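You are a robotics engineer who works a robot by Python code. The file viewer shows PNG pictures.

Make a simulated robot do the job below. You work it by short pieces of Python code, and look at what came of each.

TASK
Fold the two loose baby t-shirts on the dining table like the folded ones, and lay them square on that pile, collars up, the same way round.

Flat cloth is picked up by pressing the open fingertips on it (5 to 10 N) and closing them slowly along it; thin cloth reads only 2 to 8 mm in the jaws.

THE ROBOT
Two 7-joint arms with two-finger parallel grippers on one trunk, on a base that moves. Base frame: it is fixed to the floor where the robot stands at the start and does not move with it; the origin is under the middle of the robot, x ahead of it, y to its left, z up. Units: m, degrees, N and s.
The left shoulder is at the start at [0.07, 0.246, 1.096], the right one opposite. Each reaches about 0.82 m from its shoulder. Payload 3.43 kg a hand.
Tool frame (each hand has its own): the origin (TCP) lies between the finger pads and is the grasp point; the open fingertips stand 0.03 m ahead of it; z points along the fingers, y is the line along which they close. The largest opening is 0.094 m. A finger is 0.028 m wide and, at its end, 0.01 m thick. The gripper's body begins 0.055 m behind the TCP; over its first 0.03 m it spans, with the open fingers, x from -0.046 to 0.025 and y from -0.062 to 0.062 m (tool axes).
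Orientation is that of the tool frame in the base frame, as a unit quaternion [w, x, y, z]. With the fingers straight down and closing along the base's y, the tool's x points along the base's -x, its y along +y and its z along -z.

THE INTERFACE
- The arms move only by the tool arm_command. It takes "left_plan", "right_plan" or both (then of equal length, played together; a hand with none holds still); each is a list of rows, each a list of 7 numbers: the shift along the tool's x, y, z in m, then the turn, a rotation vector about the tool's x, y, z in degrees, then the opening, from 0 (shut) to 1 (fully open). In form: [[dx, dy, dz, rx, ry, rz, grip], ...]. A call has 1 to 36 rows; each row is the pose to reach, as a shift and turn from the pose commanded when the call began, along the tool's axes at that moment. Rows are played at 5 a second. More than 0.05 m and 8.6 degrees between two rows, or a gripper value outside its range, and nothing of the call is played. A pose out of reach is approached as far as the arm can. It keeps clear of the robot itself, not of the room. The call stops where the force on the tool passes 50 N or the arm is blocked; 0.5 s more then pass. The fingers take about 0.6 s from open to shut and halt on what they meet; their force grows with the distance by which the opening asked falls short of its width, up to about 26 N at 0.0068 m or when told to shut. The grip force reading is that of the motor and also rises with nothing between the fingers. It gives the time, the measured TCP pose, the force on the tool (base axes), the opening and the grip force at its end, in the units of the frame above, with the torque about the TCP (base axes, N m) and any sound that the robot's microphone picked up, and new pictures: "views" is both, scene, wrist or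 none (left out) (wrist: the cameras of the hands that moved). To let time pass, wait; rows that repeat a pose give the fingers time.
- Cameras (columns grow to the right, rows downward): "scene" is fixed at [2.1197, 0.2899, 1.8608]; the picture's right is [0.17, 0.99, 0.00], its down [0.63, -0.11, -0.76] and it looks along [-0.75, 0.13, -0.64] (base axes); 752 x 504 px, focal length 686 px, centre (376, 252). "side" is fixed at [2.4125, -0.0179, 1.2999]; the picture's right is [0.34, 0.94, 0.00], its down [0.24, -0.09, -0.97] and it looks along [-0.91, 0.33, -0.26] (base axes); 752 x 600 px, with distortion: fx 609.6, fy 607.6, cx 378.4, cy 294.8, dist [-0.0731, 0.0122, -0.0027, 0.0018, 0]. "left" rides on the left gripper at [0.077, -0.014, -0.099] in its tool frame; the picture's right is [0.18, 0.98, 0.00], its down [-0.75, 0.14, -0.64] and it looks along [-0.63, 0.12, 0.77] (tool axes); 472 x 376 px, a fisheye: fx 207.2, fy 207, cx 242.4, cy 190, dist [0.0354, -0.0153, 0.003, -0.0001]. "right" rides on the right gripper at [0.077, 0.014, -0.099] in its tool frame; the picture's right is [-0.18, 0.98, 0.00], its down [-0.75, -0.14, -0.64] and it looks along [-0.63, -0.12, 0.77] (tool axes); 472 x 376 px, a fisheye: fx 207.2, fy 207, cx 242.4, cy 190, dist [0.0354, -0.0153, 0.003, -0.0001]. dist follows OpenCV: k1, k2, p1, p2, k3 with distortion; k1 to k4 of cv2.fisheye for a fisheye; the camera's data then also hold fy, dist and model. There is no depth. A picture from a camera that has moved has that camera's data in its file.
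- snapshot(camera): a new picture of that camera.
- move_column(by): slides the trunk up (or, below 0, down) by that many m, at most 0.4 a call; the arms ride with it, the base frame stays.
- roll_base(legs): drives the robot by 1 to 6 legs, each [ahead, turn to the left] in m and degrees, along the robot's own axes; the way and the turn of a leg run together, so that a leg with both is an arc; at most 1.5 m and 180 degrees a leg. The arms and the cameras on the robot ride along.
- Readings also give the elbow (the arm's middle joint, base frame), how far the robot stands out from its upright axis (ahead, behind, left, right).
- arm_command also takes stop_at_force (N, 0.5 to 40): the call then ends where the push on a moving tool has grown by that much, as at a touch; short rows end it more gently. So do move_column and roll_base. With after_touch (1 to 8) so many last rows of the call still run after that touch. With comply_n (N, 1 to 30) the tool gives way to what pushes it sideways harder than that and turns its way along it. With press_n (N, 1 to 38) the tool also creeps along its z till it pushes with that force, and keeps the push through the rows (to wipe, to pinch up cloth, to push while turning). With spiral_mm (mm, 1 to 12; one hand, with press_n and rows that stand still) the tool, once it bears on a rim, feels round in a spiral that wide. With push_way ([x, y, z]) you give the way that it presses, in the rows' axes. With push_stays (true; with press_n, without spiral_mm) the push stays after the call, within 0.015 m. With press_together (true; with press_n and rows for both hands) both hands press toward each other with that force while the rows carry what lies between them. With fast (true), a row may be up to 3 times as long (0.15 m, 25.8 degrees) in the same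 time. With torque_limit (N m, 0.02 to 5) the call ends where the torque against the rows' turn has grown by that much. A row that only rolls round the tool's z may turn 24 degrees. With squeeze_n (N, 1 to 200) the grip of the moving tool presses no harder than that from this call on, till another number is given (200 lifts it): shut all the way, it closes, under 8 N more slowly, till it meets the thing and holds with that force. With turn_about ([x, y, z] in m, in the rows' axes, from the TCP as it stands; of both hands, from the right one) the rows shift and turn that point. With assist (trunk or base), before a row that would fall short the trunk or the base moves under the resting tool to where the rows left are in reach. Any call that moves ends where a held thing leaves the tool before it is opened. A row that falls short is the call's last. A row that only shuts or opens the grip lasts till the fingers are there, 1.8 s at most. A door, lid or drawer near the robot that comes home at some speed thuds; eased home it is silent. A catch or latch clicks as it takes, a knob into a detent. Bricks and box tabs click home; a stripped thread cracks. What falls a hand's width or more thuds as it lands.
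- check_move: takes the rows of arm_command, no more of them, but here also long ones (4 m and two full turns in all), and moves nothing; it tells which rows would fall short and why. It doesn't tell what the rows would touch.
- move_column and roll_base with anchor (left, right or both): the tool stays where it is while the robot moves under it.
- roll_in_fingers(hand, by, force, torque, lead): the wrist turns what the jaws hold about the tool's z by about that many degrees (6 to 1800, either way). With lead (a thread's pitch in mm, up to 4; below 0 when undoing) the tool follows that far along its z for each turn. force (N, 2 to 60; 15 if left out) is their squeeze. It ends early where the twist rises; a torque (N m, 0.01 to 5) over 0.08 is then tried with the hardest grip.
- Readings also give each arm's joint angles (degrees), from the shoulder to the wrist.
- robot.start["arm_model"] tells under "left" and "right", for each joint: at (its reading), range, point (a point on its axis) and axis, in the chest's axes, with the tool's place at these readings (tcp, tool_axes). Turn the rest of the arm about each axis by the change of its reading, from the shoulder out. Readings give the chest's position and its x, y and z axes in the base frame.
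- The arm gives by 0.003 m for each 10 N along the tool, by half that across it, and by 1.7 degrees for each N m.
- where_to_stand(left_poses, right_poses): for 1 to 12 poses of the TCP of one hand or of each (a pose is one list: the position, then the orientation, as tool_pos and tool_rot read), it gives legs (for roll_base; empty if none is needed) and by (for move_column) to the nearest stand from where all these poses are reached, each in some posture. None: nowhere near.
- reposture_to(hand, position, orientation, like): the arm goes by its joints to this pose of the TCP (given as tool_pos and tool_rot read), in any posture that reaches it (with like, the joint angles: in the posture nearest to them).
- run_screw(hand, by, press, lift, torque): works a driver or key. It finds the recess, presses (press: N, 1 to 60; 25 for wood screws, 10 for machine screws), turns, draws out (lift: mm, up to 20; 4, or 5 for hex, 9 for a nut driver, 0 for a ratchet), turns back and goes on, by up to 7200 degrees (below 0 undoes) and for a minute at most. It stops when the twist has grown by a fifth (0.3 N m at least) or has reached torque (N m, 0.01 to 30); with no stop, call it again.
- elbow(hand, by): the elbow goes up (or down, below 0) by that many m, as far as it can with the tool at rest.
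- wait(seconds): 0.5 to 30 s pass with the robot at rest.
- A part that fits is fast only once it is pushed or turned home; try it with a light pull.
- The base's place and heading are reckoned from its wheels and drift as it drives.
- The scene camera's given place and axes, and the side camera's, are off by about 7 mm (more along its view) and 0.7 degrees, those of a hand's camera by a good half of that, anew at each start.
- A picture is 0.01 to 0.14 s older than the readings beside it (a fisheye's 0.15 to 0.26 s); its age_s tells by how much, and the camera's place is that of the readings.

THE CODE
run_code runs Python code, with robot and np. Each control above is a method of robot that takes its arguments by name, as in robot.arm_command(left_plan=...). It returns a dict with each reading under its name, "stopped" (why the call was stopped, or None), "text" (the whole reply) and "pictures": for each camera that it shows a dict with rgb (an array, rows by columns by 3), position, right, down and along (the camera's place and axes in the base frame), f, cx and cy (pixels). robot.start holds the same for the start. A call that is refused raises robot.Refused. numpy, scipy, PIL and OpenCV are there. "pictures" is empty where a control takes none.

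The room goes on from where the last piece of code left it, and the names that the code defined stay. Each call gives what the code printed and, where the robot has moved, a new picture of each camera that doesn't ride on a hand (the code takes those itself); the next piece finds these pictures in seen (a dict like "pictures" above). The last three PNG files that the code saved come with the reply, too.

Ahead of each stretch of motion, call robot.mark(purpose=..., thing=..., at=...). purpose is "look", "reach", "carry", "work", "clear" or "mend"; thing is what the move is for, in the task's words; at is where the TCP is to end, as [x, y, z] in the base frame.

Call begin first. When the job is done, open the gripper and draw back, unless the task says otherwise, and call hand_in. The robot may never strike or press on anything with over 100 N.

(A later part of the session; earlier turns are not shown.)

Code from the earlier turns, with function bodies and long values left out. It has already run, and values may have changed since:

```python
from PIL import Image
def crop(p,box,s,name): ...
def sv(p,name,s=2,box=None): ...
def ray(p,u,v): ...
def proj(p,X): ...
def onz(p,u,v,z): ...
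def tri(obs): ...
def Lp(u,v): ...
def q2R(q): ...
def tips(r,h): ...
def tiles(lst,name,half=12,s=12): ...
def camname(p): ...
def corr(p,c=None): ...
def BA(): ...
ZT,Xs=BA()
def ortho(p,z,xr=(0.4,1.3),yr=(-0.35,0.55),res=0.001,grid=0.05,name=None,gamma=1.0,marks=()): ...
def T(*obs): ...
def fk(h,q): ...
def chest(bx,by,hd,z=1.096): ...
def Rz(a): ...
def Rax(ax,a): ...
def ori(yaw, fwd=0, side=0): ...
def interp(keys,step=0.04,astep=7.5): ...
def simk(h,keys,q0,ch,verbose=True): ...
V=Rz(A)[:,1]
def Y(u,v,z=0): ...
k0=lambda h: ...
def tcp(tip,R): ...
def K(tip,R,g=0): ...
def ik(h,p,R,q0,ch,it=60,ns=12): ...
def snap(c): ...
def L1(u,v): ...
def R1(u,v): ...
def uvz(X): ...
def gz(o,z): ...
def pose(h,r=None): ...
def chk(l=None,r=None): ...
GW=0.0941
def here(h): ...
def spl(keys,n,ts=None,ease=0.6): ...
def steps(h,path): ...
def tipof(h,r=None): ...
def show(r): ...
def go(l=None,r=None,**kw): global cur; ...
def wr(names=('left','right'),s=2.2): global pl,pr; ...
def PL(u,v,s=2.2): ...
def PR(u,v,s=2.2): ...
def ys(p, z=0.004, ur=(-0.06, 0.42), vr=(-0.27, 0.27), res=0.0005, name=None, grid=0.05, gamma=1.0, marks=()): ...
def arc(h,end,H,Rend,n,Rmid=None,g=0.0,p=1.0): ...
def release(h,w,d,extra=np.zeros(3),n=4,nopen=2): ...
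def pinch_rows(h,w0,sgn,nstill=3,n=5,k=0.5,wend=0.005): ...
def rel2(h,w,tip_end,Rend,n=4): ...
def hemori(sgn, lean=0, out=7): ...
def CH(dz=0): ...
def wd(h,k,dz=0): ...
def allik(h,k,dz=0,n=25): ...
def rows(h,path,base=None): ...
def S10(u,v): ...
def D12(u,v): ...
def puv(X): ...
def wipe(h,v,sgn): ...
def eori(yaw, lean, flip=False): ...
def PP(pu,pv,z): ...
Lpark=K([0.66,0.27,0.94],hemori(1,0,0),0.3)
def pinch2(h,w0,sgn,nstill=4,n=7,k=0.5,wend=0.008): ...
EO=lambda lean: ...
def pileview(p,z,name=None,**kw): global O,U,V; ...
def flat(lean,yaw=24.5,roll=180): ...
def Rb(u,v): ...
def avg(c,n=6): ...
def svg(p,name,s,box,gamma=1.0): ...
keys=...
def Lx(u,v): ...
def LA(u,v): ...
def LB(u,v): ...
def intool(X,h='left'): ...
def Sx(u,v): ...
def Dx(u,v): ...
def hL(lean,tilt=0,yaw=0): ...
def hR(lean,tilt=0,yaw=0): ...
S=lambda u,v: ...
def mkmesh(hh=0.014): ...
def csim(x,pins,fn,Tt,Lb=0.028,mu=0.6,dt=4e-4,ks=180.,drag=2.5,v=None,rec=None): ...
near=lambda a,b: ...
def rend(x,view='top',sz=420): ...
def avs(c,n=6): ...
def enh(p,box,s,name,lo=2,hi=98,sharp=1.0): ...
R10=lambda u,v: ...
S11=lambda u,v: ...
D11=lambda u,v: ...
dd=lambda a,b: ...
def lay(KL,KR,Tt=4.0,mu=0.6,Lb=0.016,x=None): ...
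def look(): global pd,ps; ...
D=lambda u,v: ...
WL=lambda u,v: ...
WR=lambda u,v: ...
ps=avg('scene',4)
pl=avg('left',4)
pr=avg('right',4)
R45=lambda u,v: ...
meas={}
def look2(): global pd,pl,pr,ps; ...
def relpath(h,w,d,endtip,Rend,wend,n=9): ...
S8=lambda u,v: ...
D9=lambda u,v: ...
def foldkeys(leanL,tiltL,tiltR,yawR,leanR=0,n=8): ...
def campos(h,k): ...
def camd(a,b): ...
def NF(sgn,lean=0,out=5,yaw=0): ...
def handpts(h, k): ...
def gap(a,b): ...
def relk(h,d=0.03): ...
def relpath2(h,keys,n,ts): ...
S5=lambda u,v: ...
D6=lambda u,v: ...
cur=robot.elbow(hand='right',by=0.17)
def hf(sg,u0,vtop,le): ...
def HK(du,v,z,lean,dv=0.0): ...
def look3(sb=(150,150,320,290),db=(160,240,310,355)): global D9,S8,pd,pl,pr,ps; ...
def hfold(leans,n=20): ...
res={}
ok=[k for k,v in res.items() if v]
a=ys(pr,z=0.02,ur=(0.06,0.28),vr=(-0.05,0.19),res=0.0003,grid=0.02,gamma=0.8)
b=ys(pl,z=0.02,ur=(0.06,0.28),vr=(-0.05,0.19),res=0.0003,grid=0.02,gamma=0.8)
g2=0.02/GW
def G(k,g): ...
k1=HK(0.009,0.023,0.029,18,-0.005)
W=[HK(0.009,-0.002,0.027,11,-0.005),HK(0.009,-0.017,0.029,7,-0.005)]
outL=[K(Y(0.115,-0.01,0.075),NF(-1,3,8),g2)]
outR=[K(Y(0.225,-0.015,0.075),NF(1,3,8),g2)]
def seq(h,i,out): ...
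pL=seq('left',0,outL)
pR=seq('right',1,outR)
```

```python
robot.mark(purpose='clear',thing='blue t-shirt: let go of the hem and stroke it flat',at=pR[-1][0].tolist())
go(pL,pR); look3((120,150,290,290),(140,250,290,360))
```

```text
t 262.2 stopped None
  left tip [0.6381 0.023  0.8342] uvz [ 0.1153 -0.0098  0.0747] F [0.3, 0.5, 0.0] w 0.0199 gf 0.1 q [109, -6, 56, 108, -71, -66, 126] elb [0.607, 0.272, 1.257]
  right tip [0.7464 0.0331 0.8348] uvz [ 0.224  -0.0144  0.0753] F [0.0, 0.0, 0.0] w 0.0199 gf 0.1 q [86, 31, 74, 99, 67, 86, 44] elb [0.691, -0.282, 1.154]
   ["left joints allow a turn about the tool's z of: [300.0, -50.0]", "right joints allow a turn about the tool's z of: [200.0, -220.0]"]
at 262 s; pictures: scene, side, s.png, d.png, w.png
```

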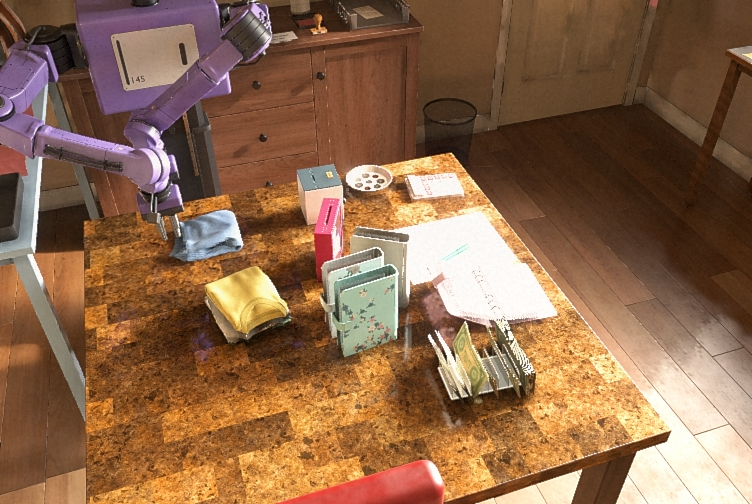

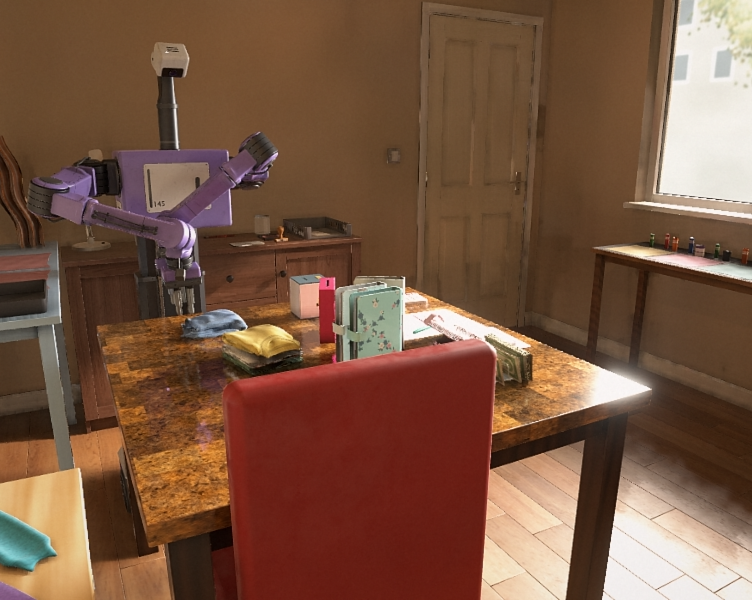

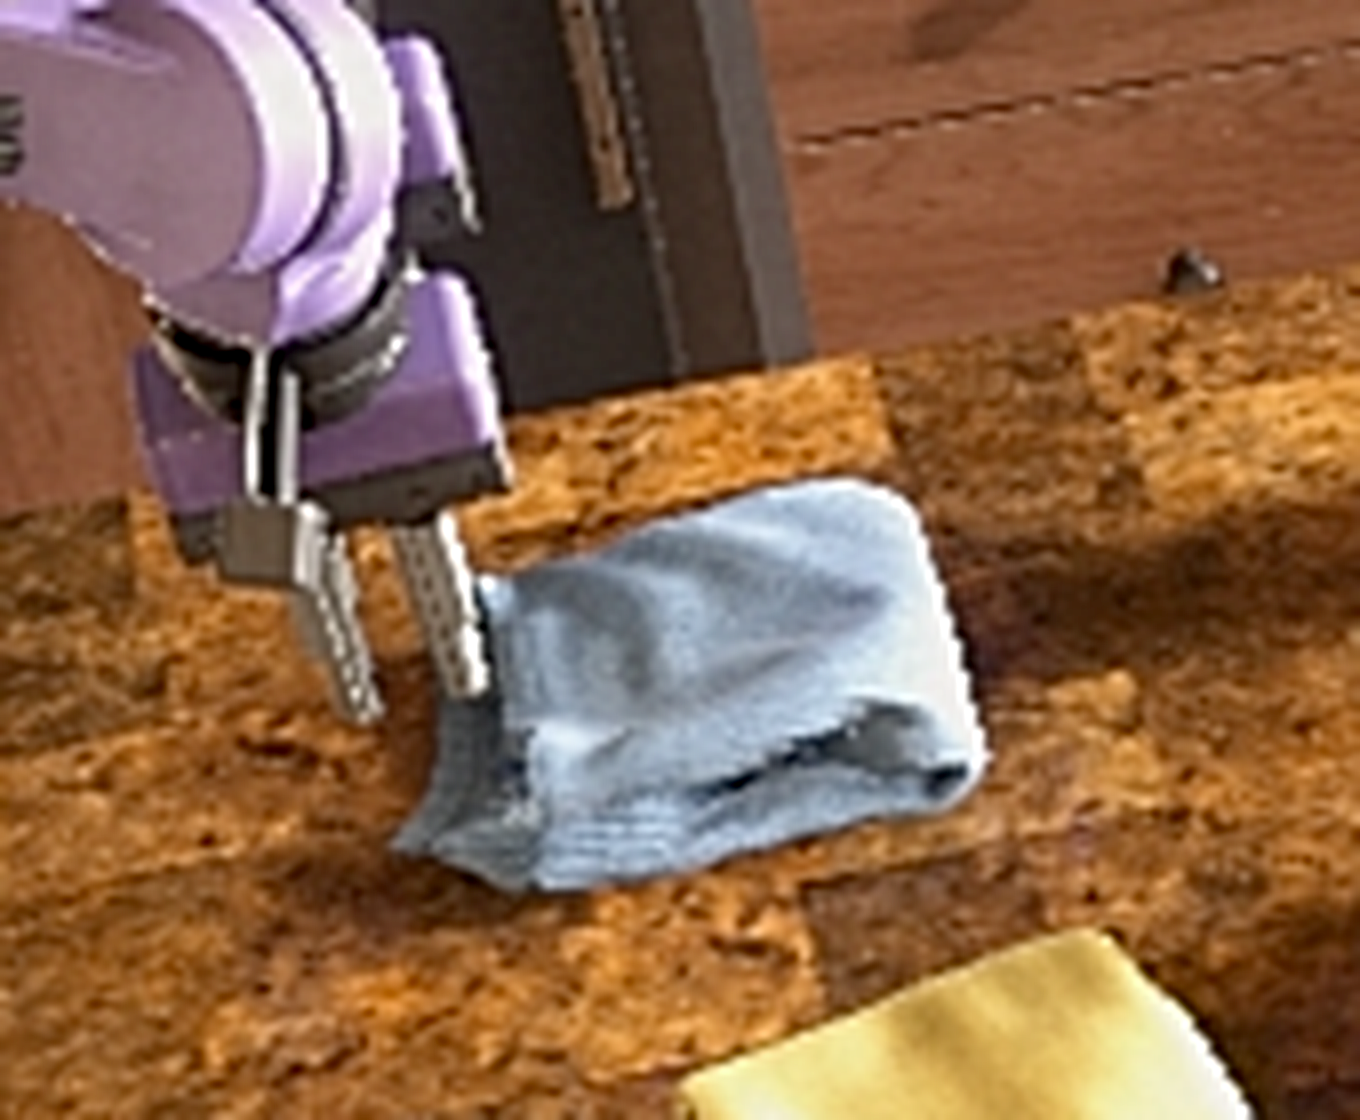

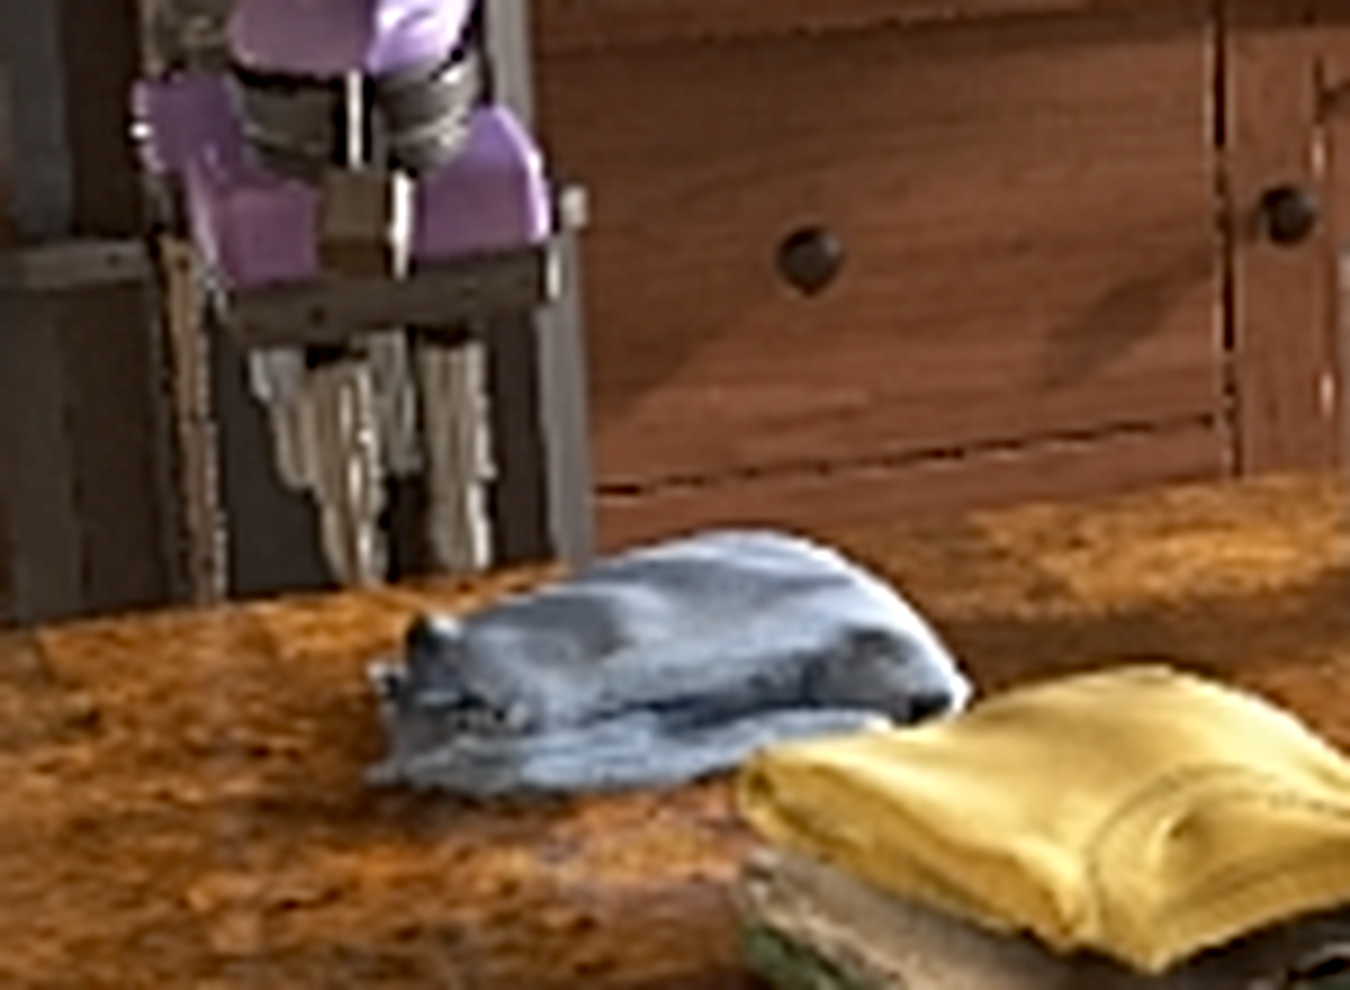

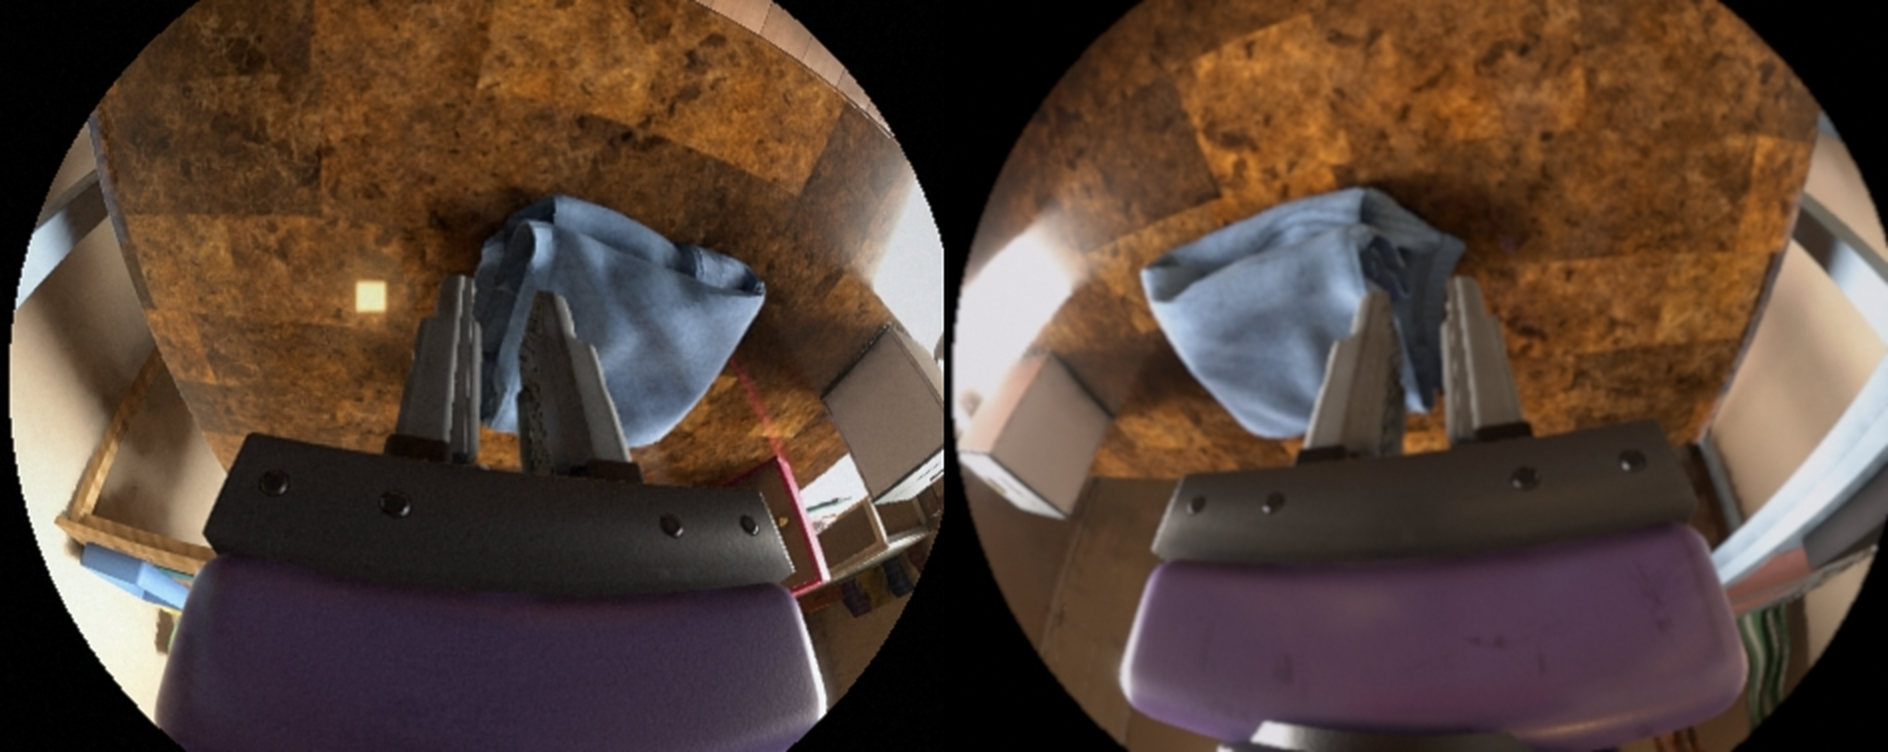

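```python
for n,o in {'collarB':(S8(392,845),D9(362,778),WR(1467,245)),'collarA':(D9(368,668),WL(483,243),WR(1433,408)),'shB':(S8(535,888),WR(1362,188)),'shA':(WL(555,196),),'foldfar':(S8(980,770),D9(965,700),WR(1142,272)),'foldnear':(WL(764,292),S8(905,500)),'hemnear':(S8(480,578),D9(422,618),WL(527,222)),'hemfar':(S8(545,810),WR(1375,232))}.items():
    if len(o)>1: r=T(*o); meas[n]=uvz(r[0]); print(n,meas[n],r[1])
    else: print(n,uvz(gz(o[0],ZT+0.009)))
a=ys(pr,z=0.02,ur=(0.06,0.28),vr=(-0.05,0.19),res=0.0003,grid=0.02,gamma=0.8); b=ys(pl,z=0.02,ur=(0.06,0.28),vr=(-0.05,0.19),res=0.0003,grid=0.02,gamma=0.8)
Image.fromarray(np.hstack([b,a])).save('m.png')
pileview(ps,0.06,'p.png',grid=0.02)
gE=0.046/GW
for flip in (False,):
    E=lambda l:eori(24.5,l,flip)
    b=[K(Y(0.2,0.09,0.09),NF(1,-4,4),gE),K(Y(0.175,0.14,0.06),NF(1,-9,0),gE),K(Y(0.175,0.135,0.012),NF(1,-9,0),0),K(Y(0.18,0.08,0.12),NF(1,-5,0),0),K(Y(0.22,0.06,0.22),NF(1,5,0,-20),0),K(PP(0.0,-0.02,0.24),eori(35,35,flip)),K(PP(.122,-0.01,.228),E(55))]+[K(PP(u,-0.01,z+0.028),E(l)) for u,z,l in ((.128,.18,62),(.098,.163,64),(.064,.135,66),(.035,.098,68),(.018,.066,70))]
    a=[K(Y(0.09,0.12,0.12),NF(-1,0,6),g2),K(Y(0.10,0.3,0.2),NF(-1,-25,0),g2)]; a=a+[K(Y(0.10,0.33,0.21),NF(-1,-30,0),g2)]*(len(b)-2)
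    print(np.round(b[-1][1][:,0],2),[gap(x,y) for x,y in zip(a,b)]); chk(a,b)
```

```text
collarB [ 0.2141 -0.0312  0.0077] [0.0015, 0.001, 0.001]
collarA [ 0.112  -0.0058  0.0185] [0.0093, 0.0059, 0.0135]
shB [0.2589 0.0101 0.0173] [0.0008, 0.0008]
shA [0.0877 0.0183 0.009 ]
foldfar [0.2482 0.1495 0.0182] [0.0006, 0.0023, 0.0025]
foldnear [0.1035 0.1505 0.0238] [0.0012, 0.0012]
hemnear [0.0986 0.0087 0.0208] [0.0018, 0.001, 0.0027]
hemfar [0.2371 0.013  0.026 ] [0.0046, 0.0046]
[ 0.41 -0.91 -0.  ] [0.03, 0.075, 0.102, 0.159, 0.232, 0.314, 0.301, 0.297, 0.279, 0.261, 0.252, 0.253]
left hand would fall short: row 2 (row 2: joint 4 at its end (1 is at the shoulder); short by 0.125 m and 15.0 degrees; another posture of the arm reaches the last pose; with assist the robot looks for a place from which the rows are in reach)
at 262 s; pictures: scene, side, m.png, p.png
```

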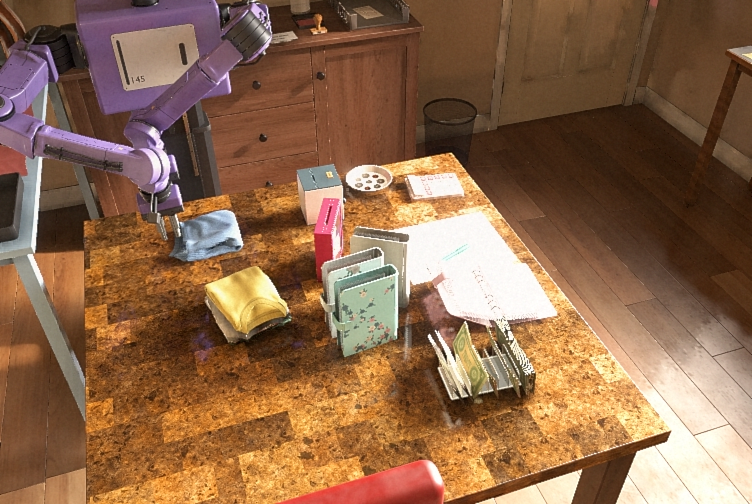

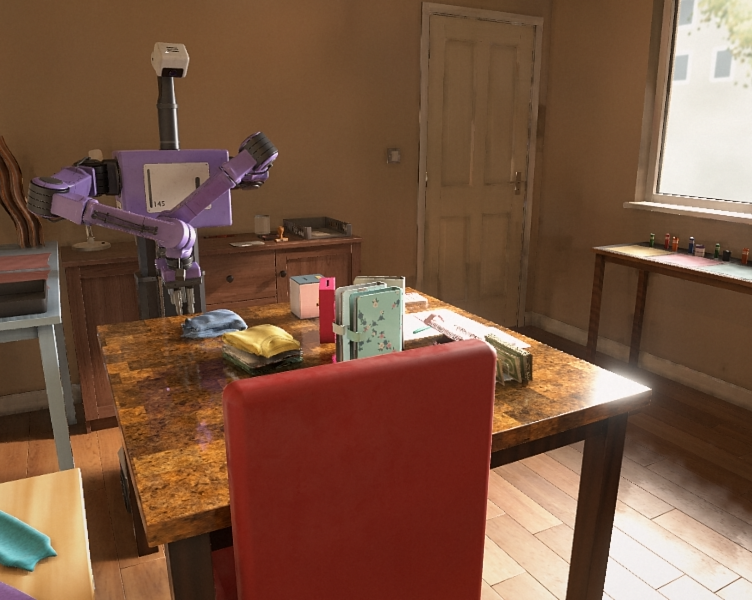

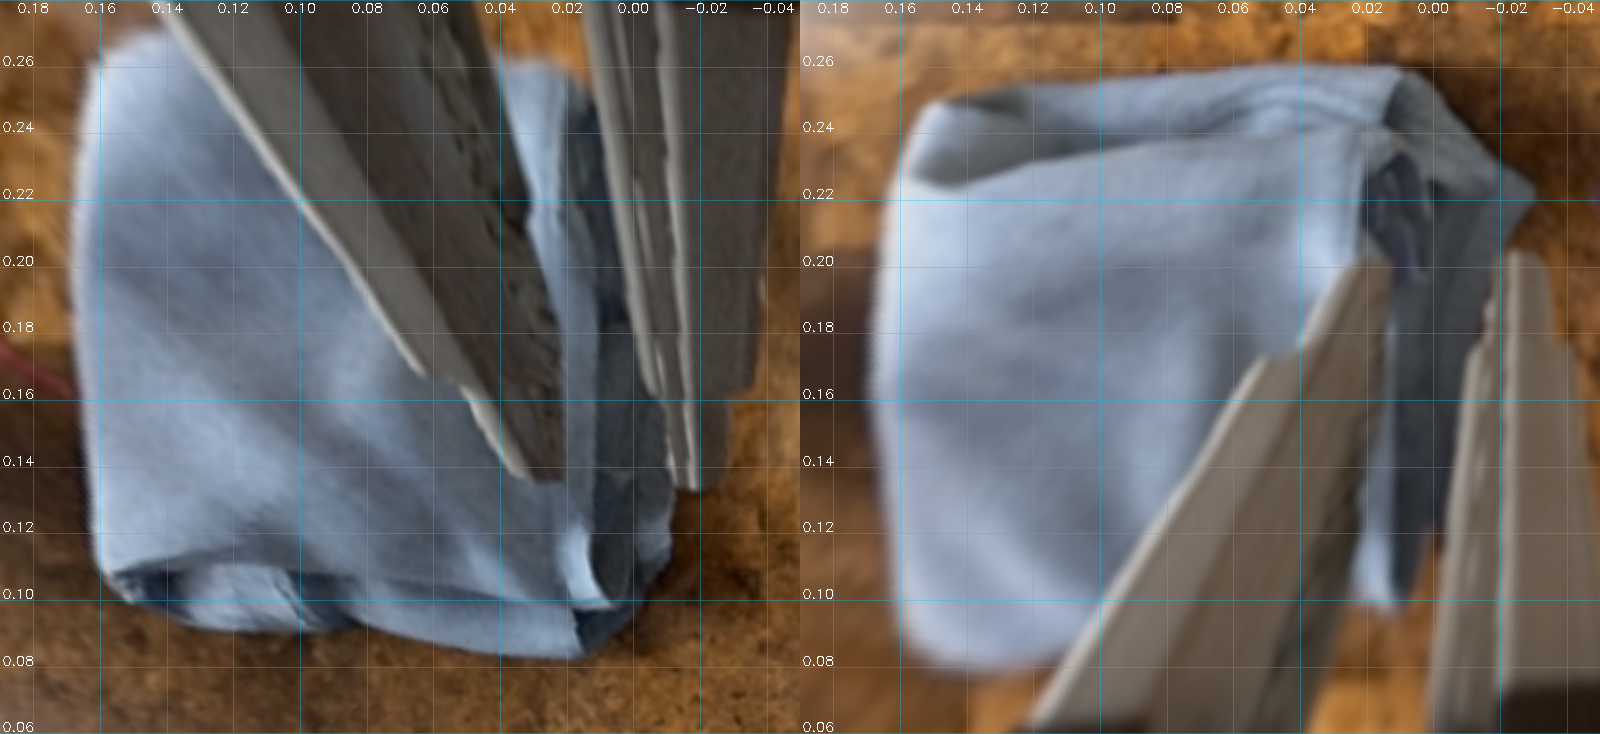

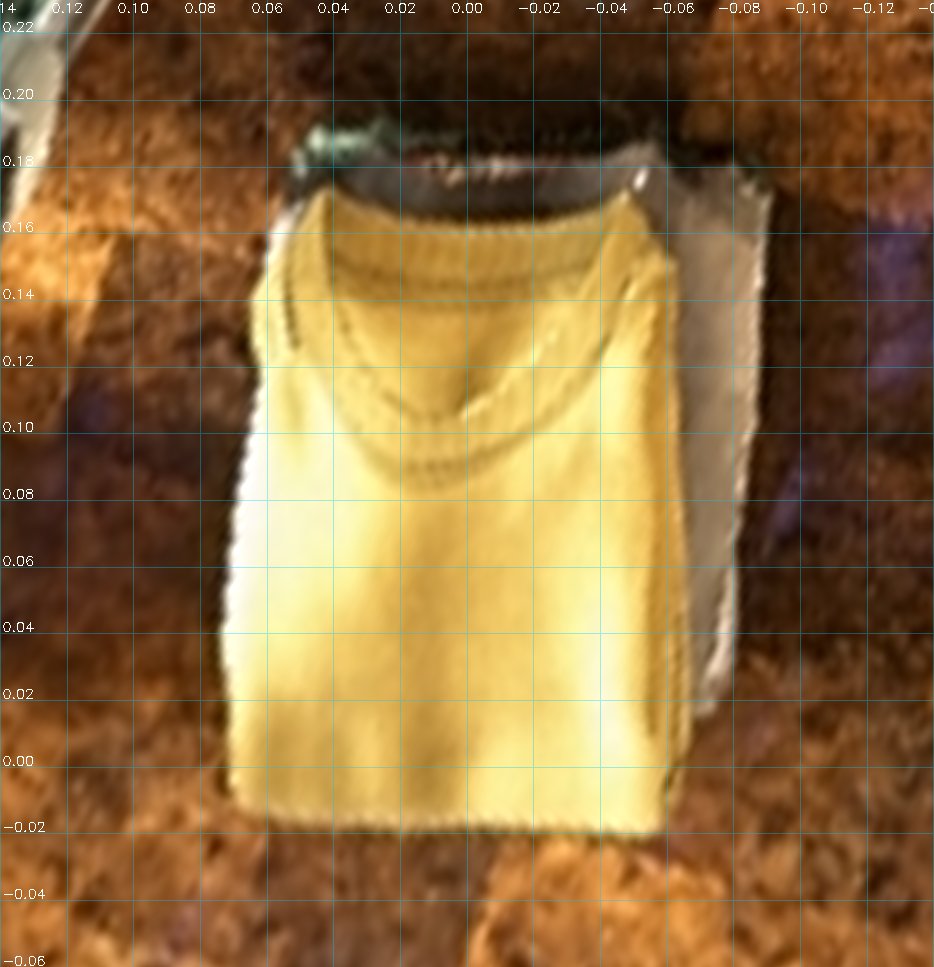

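```python
print([uvz(gz(S8(*p),ZT+0.025)) for p in ((935,570),(958,650),(978,730))])
w0=0.054; gE=w0/GW; RE=NF(1,-8.5,0,-2)
for park in ([K(Y(0.12,0.12,0.09),NF(-1,-3,4),g2),K(Y(0.16,0.25,0.15),NF(-1,-12,0),0.4),K(Y(0.17,0.36,0.2),NF(-1,-20,0),0.5)],[K(Y(0.125,0.14,0.085),NF(-1,-6,3),g2),K(Y(0.17,0.27,0.16),NF(-1,-20,0),0.4),K(Y(0.19,0.36,0.21),NF(-1,-28,0),0.5)]):
    pL=spl([here('left')]+park,18,ts=[0,1.2,2.4,3.4],ease=0.4)
    pR=spl([here('right'),K(Y(0.226,0.02,0.082),NF(1,1,7),0.3),K(Y(0.205,0.1,0.082),NF(1,-5,3,-1),0.5),K(Y(0.176,0.144,0.06),RE,gE)],18,ts=[0,1.2,2.4,3.4],ease=0.4)
    print(steps('left',pL),steps('right',pR),[gap(x,y) for x,y in zip(pL,pR)]); t=chk(pL,pR)
    q=cur['left_joint angles']
    for k in pL[2::3]:
        q,e,pts=ik('left',k[0],k[1],q,CH()); print(q.round(0),pts[3].round(2),round(e,4),wd('left',k))
```

```text
[array([0.1484, 0.1525, 0.025 ]), array([0.1934, 0.1523, 0.025 ]), array([0.2364, 0.1513, 0.025 ])]
(np.float64(0.035), np.float64(2.2)) (np.float64(0.022), np.float64(1.6)) [0.037, 0.04, 0.044, 0.05, 0.057, 0.06, 0.066, 0.066, 0.056, 0.047, 0.046, 0.049, 0.053, 0.057, 0.064, 0.072, 0.081, 0.091]
every row is in reach
[104.   6.  58. 116. -78. -70. 127.] [0.61 0.34 1.24] 0.0 0.382
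[104.  23.  57. 126. -82. -70. 120.] [0.58 0.42 1.23] 0.0 0.341
[107.  48.  55. 131. -79. -69.  99.] [0.5  0.51 1.23] 0.0 0.313
[112.  69.  56. 129. -63. -77.  75.] [0.4  0.56 1.21] 0.0 0.325
[114.  82.  59. 125. -53. -85.  62.] [0.34 0.57 1.19] 0.0 0.342
[114.  88.  63. 121. -46. -92.  55.] [0.31 0.57 1.18] 0.0 0.361
(np.float64(0.038), np.float64(3.1)) (np.float64(0.022), np.float64(1.6)) [0.037, 0.041, 0.047, 0.055, 0.059, 0.066, 0.071, 0.073, 0.069, 0.068, 0.064, 0.062, 0.065, 0.069, 0.075, 0.083, 0.09, 0.098]
every row is in reach
[104.   8.  57. 118. -79. -69. 126.] [0.6  0.35 1.24] 0.0 0.376
[104.  28.  55. 127. -84. -66. 115.] [0.56 0.44 1.23] 0.0 0.334
[108.  56.  53. 131. -78. -65.  88.] [0.46 0.54 1.22] 0.0 0.313
[112.  76.  56. 126. -56. -75.  62.] [0.37 0.57 1.2 ] 0.0 0.341
[113.  84.  60. 119. -45. -84.  52.] [0.33 0.57 1.19] 0.0 0.369
[113.  87.  63. 114. -38. -89.  47.] [0.32 0.57 1.19] 0.0 0.391
at 262 s; pictures: scene, side
```

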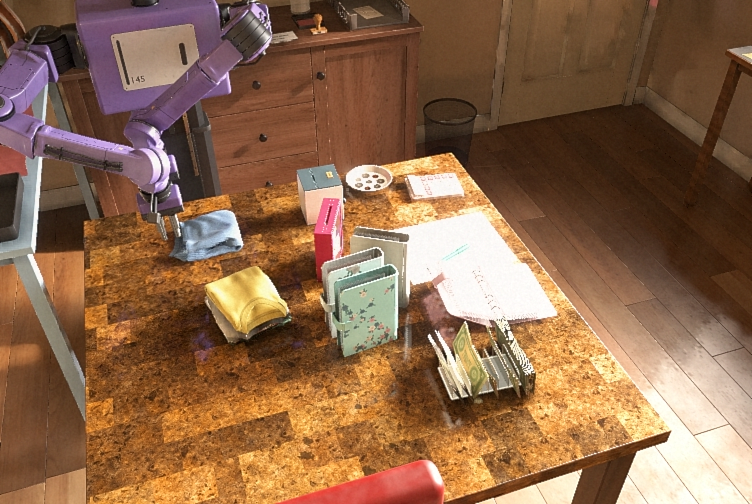

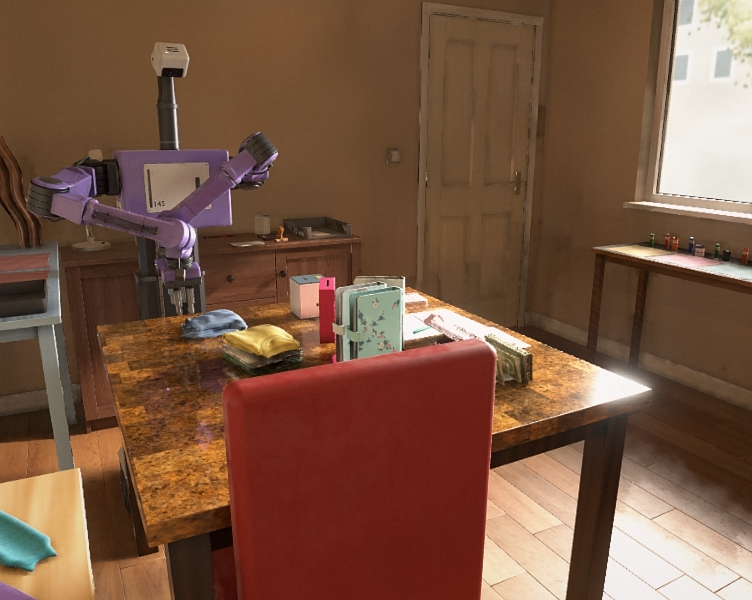

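```python
park=[K(Y(0.125,0.14,0.088),NF(-1,-6,3),0.3),K(Y(0.17,0.27,0.17),NF(-1,-20,0),0.6),K(Y(0.19,0.37,0.225),NF(-1,-28,0),1.0)]
pL=spl([here('left')]+park,16,ts=[0,1.2,2.4,3.4],ease=0.4)
pR=spl([here('right'),K(Y(0.226,0.02,0.082),NF(1,1,7),0.3),K(Y(0.205,0.097,0.082),NF(1,-5,3,-1),0.5),K(Y(0.176,0.14,0.062),RE,gE)],16,ts=[0,1.2,2.4,3.4],ease=0.4)
print(steps('left',pL),steps('right',pR),min(gap(x,y) for x,y in zip(pL,pR))); t=chk(pL,pR)
if 'every row' in t:
    robot.mark(purpose='reach',thing='blue t-shirt: fold edge',at=K(Y(0.176,0.139,0.012),RE)[0].tolist())
    go(pL,pR); look3((120,150,290,290),(140,250,290,360))
    ys(pr,z=0.022,ur=(0.06,0.28),vr=(-0.05,0.21),res=0.0003,grid=0.02,gamma=0.8,name='m.png')
```

```text
(np.float64(0.043), np.float64(3.5)) (np.float64(0.024), np.float64(1.8)) 0.037
every row is in reach
t 265.9 stopped None
  left tip [0.6605 0.4095 0.985 ] uvz [0.19   0.3701 0.2255] F [0.5, 0.4, -0.4] w 0.0938 gf 0.1 q [137, 86, 42, 113, -35, -92, 47] elb [0.317, 0.572, 1.193]
  right tip [0.6785 0.1798 0.8209] uvz [0.1766 0.1401 0.0614] F [0.2, 0.0, 0.4] w 0.0542 gf 0.1 q [85, -4, 71, 81, 60, 95, 62] elb [0.683, -0.105, 1.149]
   ["left joints allow a turn about the tool's z of: [220.0, -120.0]", "right joints allow a turn about the tool's z of: [170.0, -240.0]"]
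at 266 s; pictures: scene, side, d.png, w.png, m.png
```

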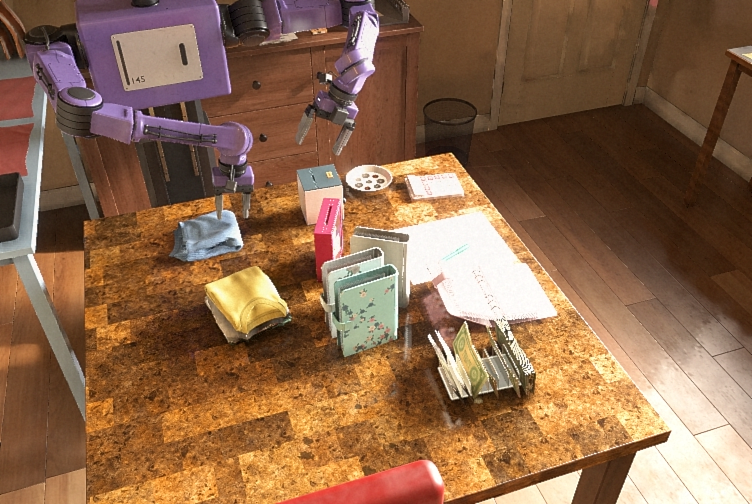

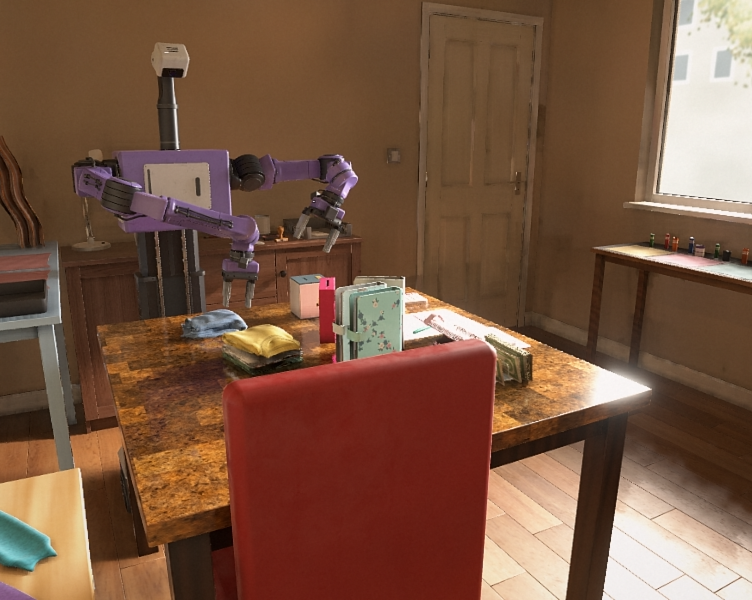

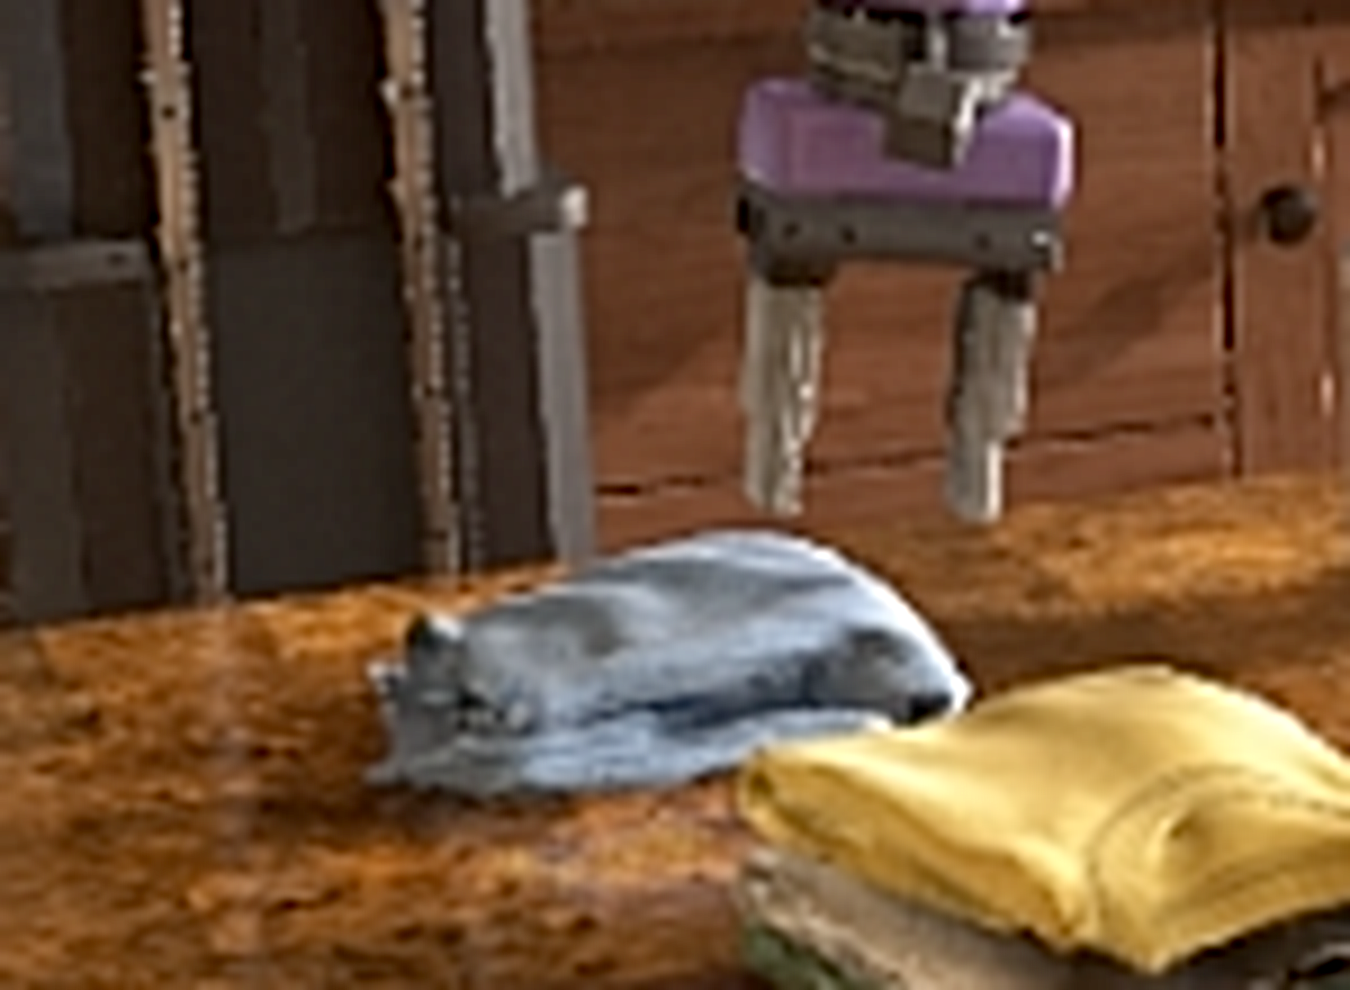

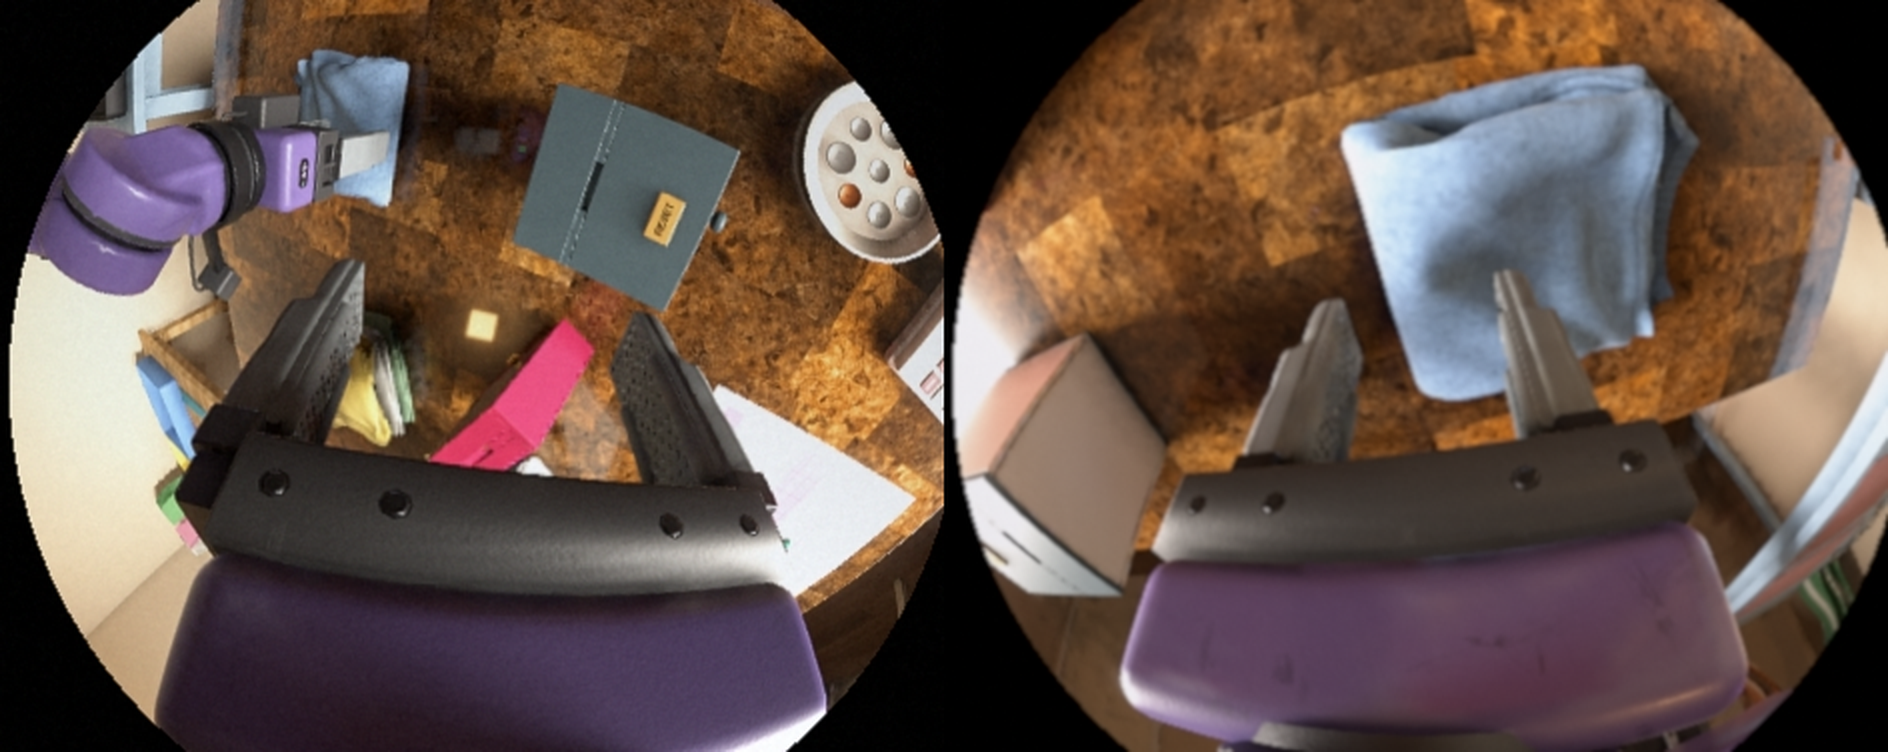

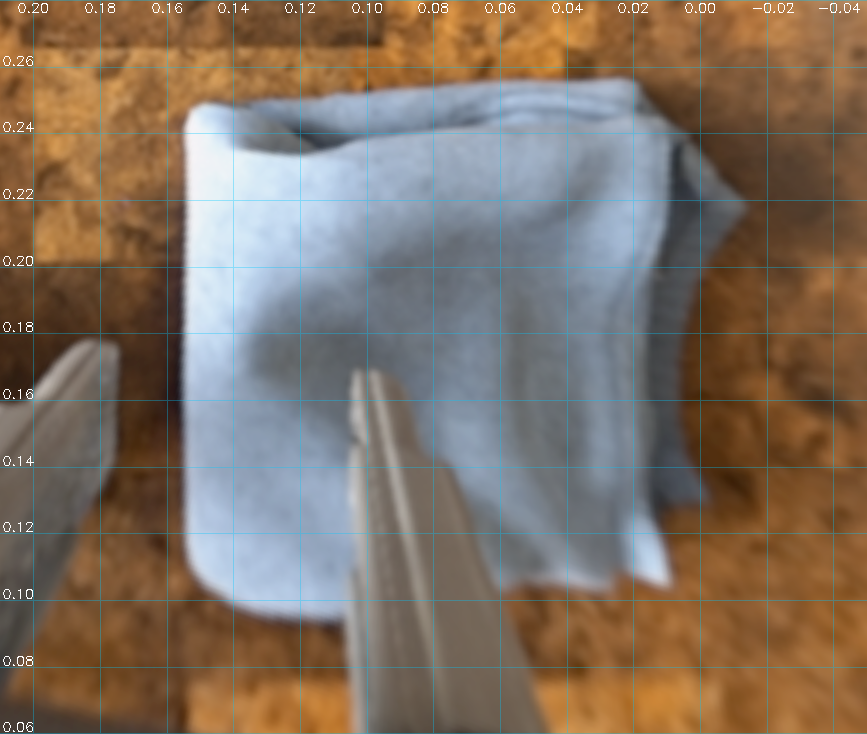

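```python
pR=spl([here('right'),K(Y(0.175,0.139,0.015),RE,gE)],5,ease=0.5)
go(None,pR); pr=snap('right'); sv(pr,'r.png',2)
print(pose('right')[1][:,1]@V)
pR=pinch2('right',w0,+1,nstill=4,n=8)
robot.mark(purpose='work',thing='blue t-shirt: pinch the fold edge',at=pR[-1][0].tolist())
go(None,pR,press_n=7); look3((120,150,290,290),(140,250,290,360))
```

```text
t 267.3 stopped None
  left tip [0.6608 0.4093 0.9848] uvz [0.1903 0.3699 0.2253] F [0.5, 0.1, -0.5] w 0.0938 gf 0.0 q [137, 86, 42, 113, -35, -92, 47] elb [0.317, 0.572, 1.194]
  right tip [0.6768 0.1778 0.7741] uvz [0.1747 0.1384 0.0146] F [-0.1, 0.0, 0.8] w 0.0542 gf 0.1 q [80, -6, 68, 77, 57, 91, 63] elb [0.677, -0.099, 1.121]
   ["right joints allow a turn about the tool's z of: [160.0, -240.0]"]
-0.9881549130665632
t 275.1 stopped None
  left tip [0.6604 0.4093 0.985 ] uvz [0.1899 0.37   0.2255] F [0.6, 0.2, -0.6] w 0.0938 gf 0.0 q [137, 86, 42, 113, -35, -92, 47] elb [0.317, 0.572, 1.194]
  right tip [0.6785 0.1545 0.7682] uvz [0.1733 0.115  0.0087] F [0.5, 1.7, 6.4] w 0.007 gf 13.7 q [80, -2, 67, 82, 56, 90, 65] elb [0.684, -0.12, 1.121]
   ["right joints allow a turn about the tool's z of: [160.0, -240.0]"]
at 275 s; pictures: scene, side, s.png, d.png, w.png
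```

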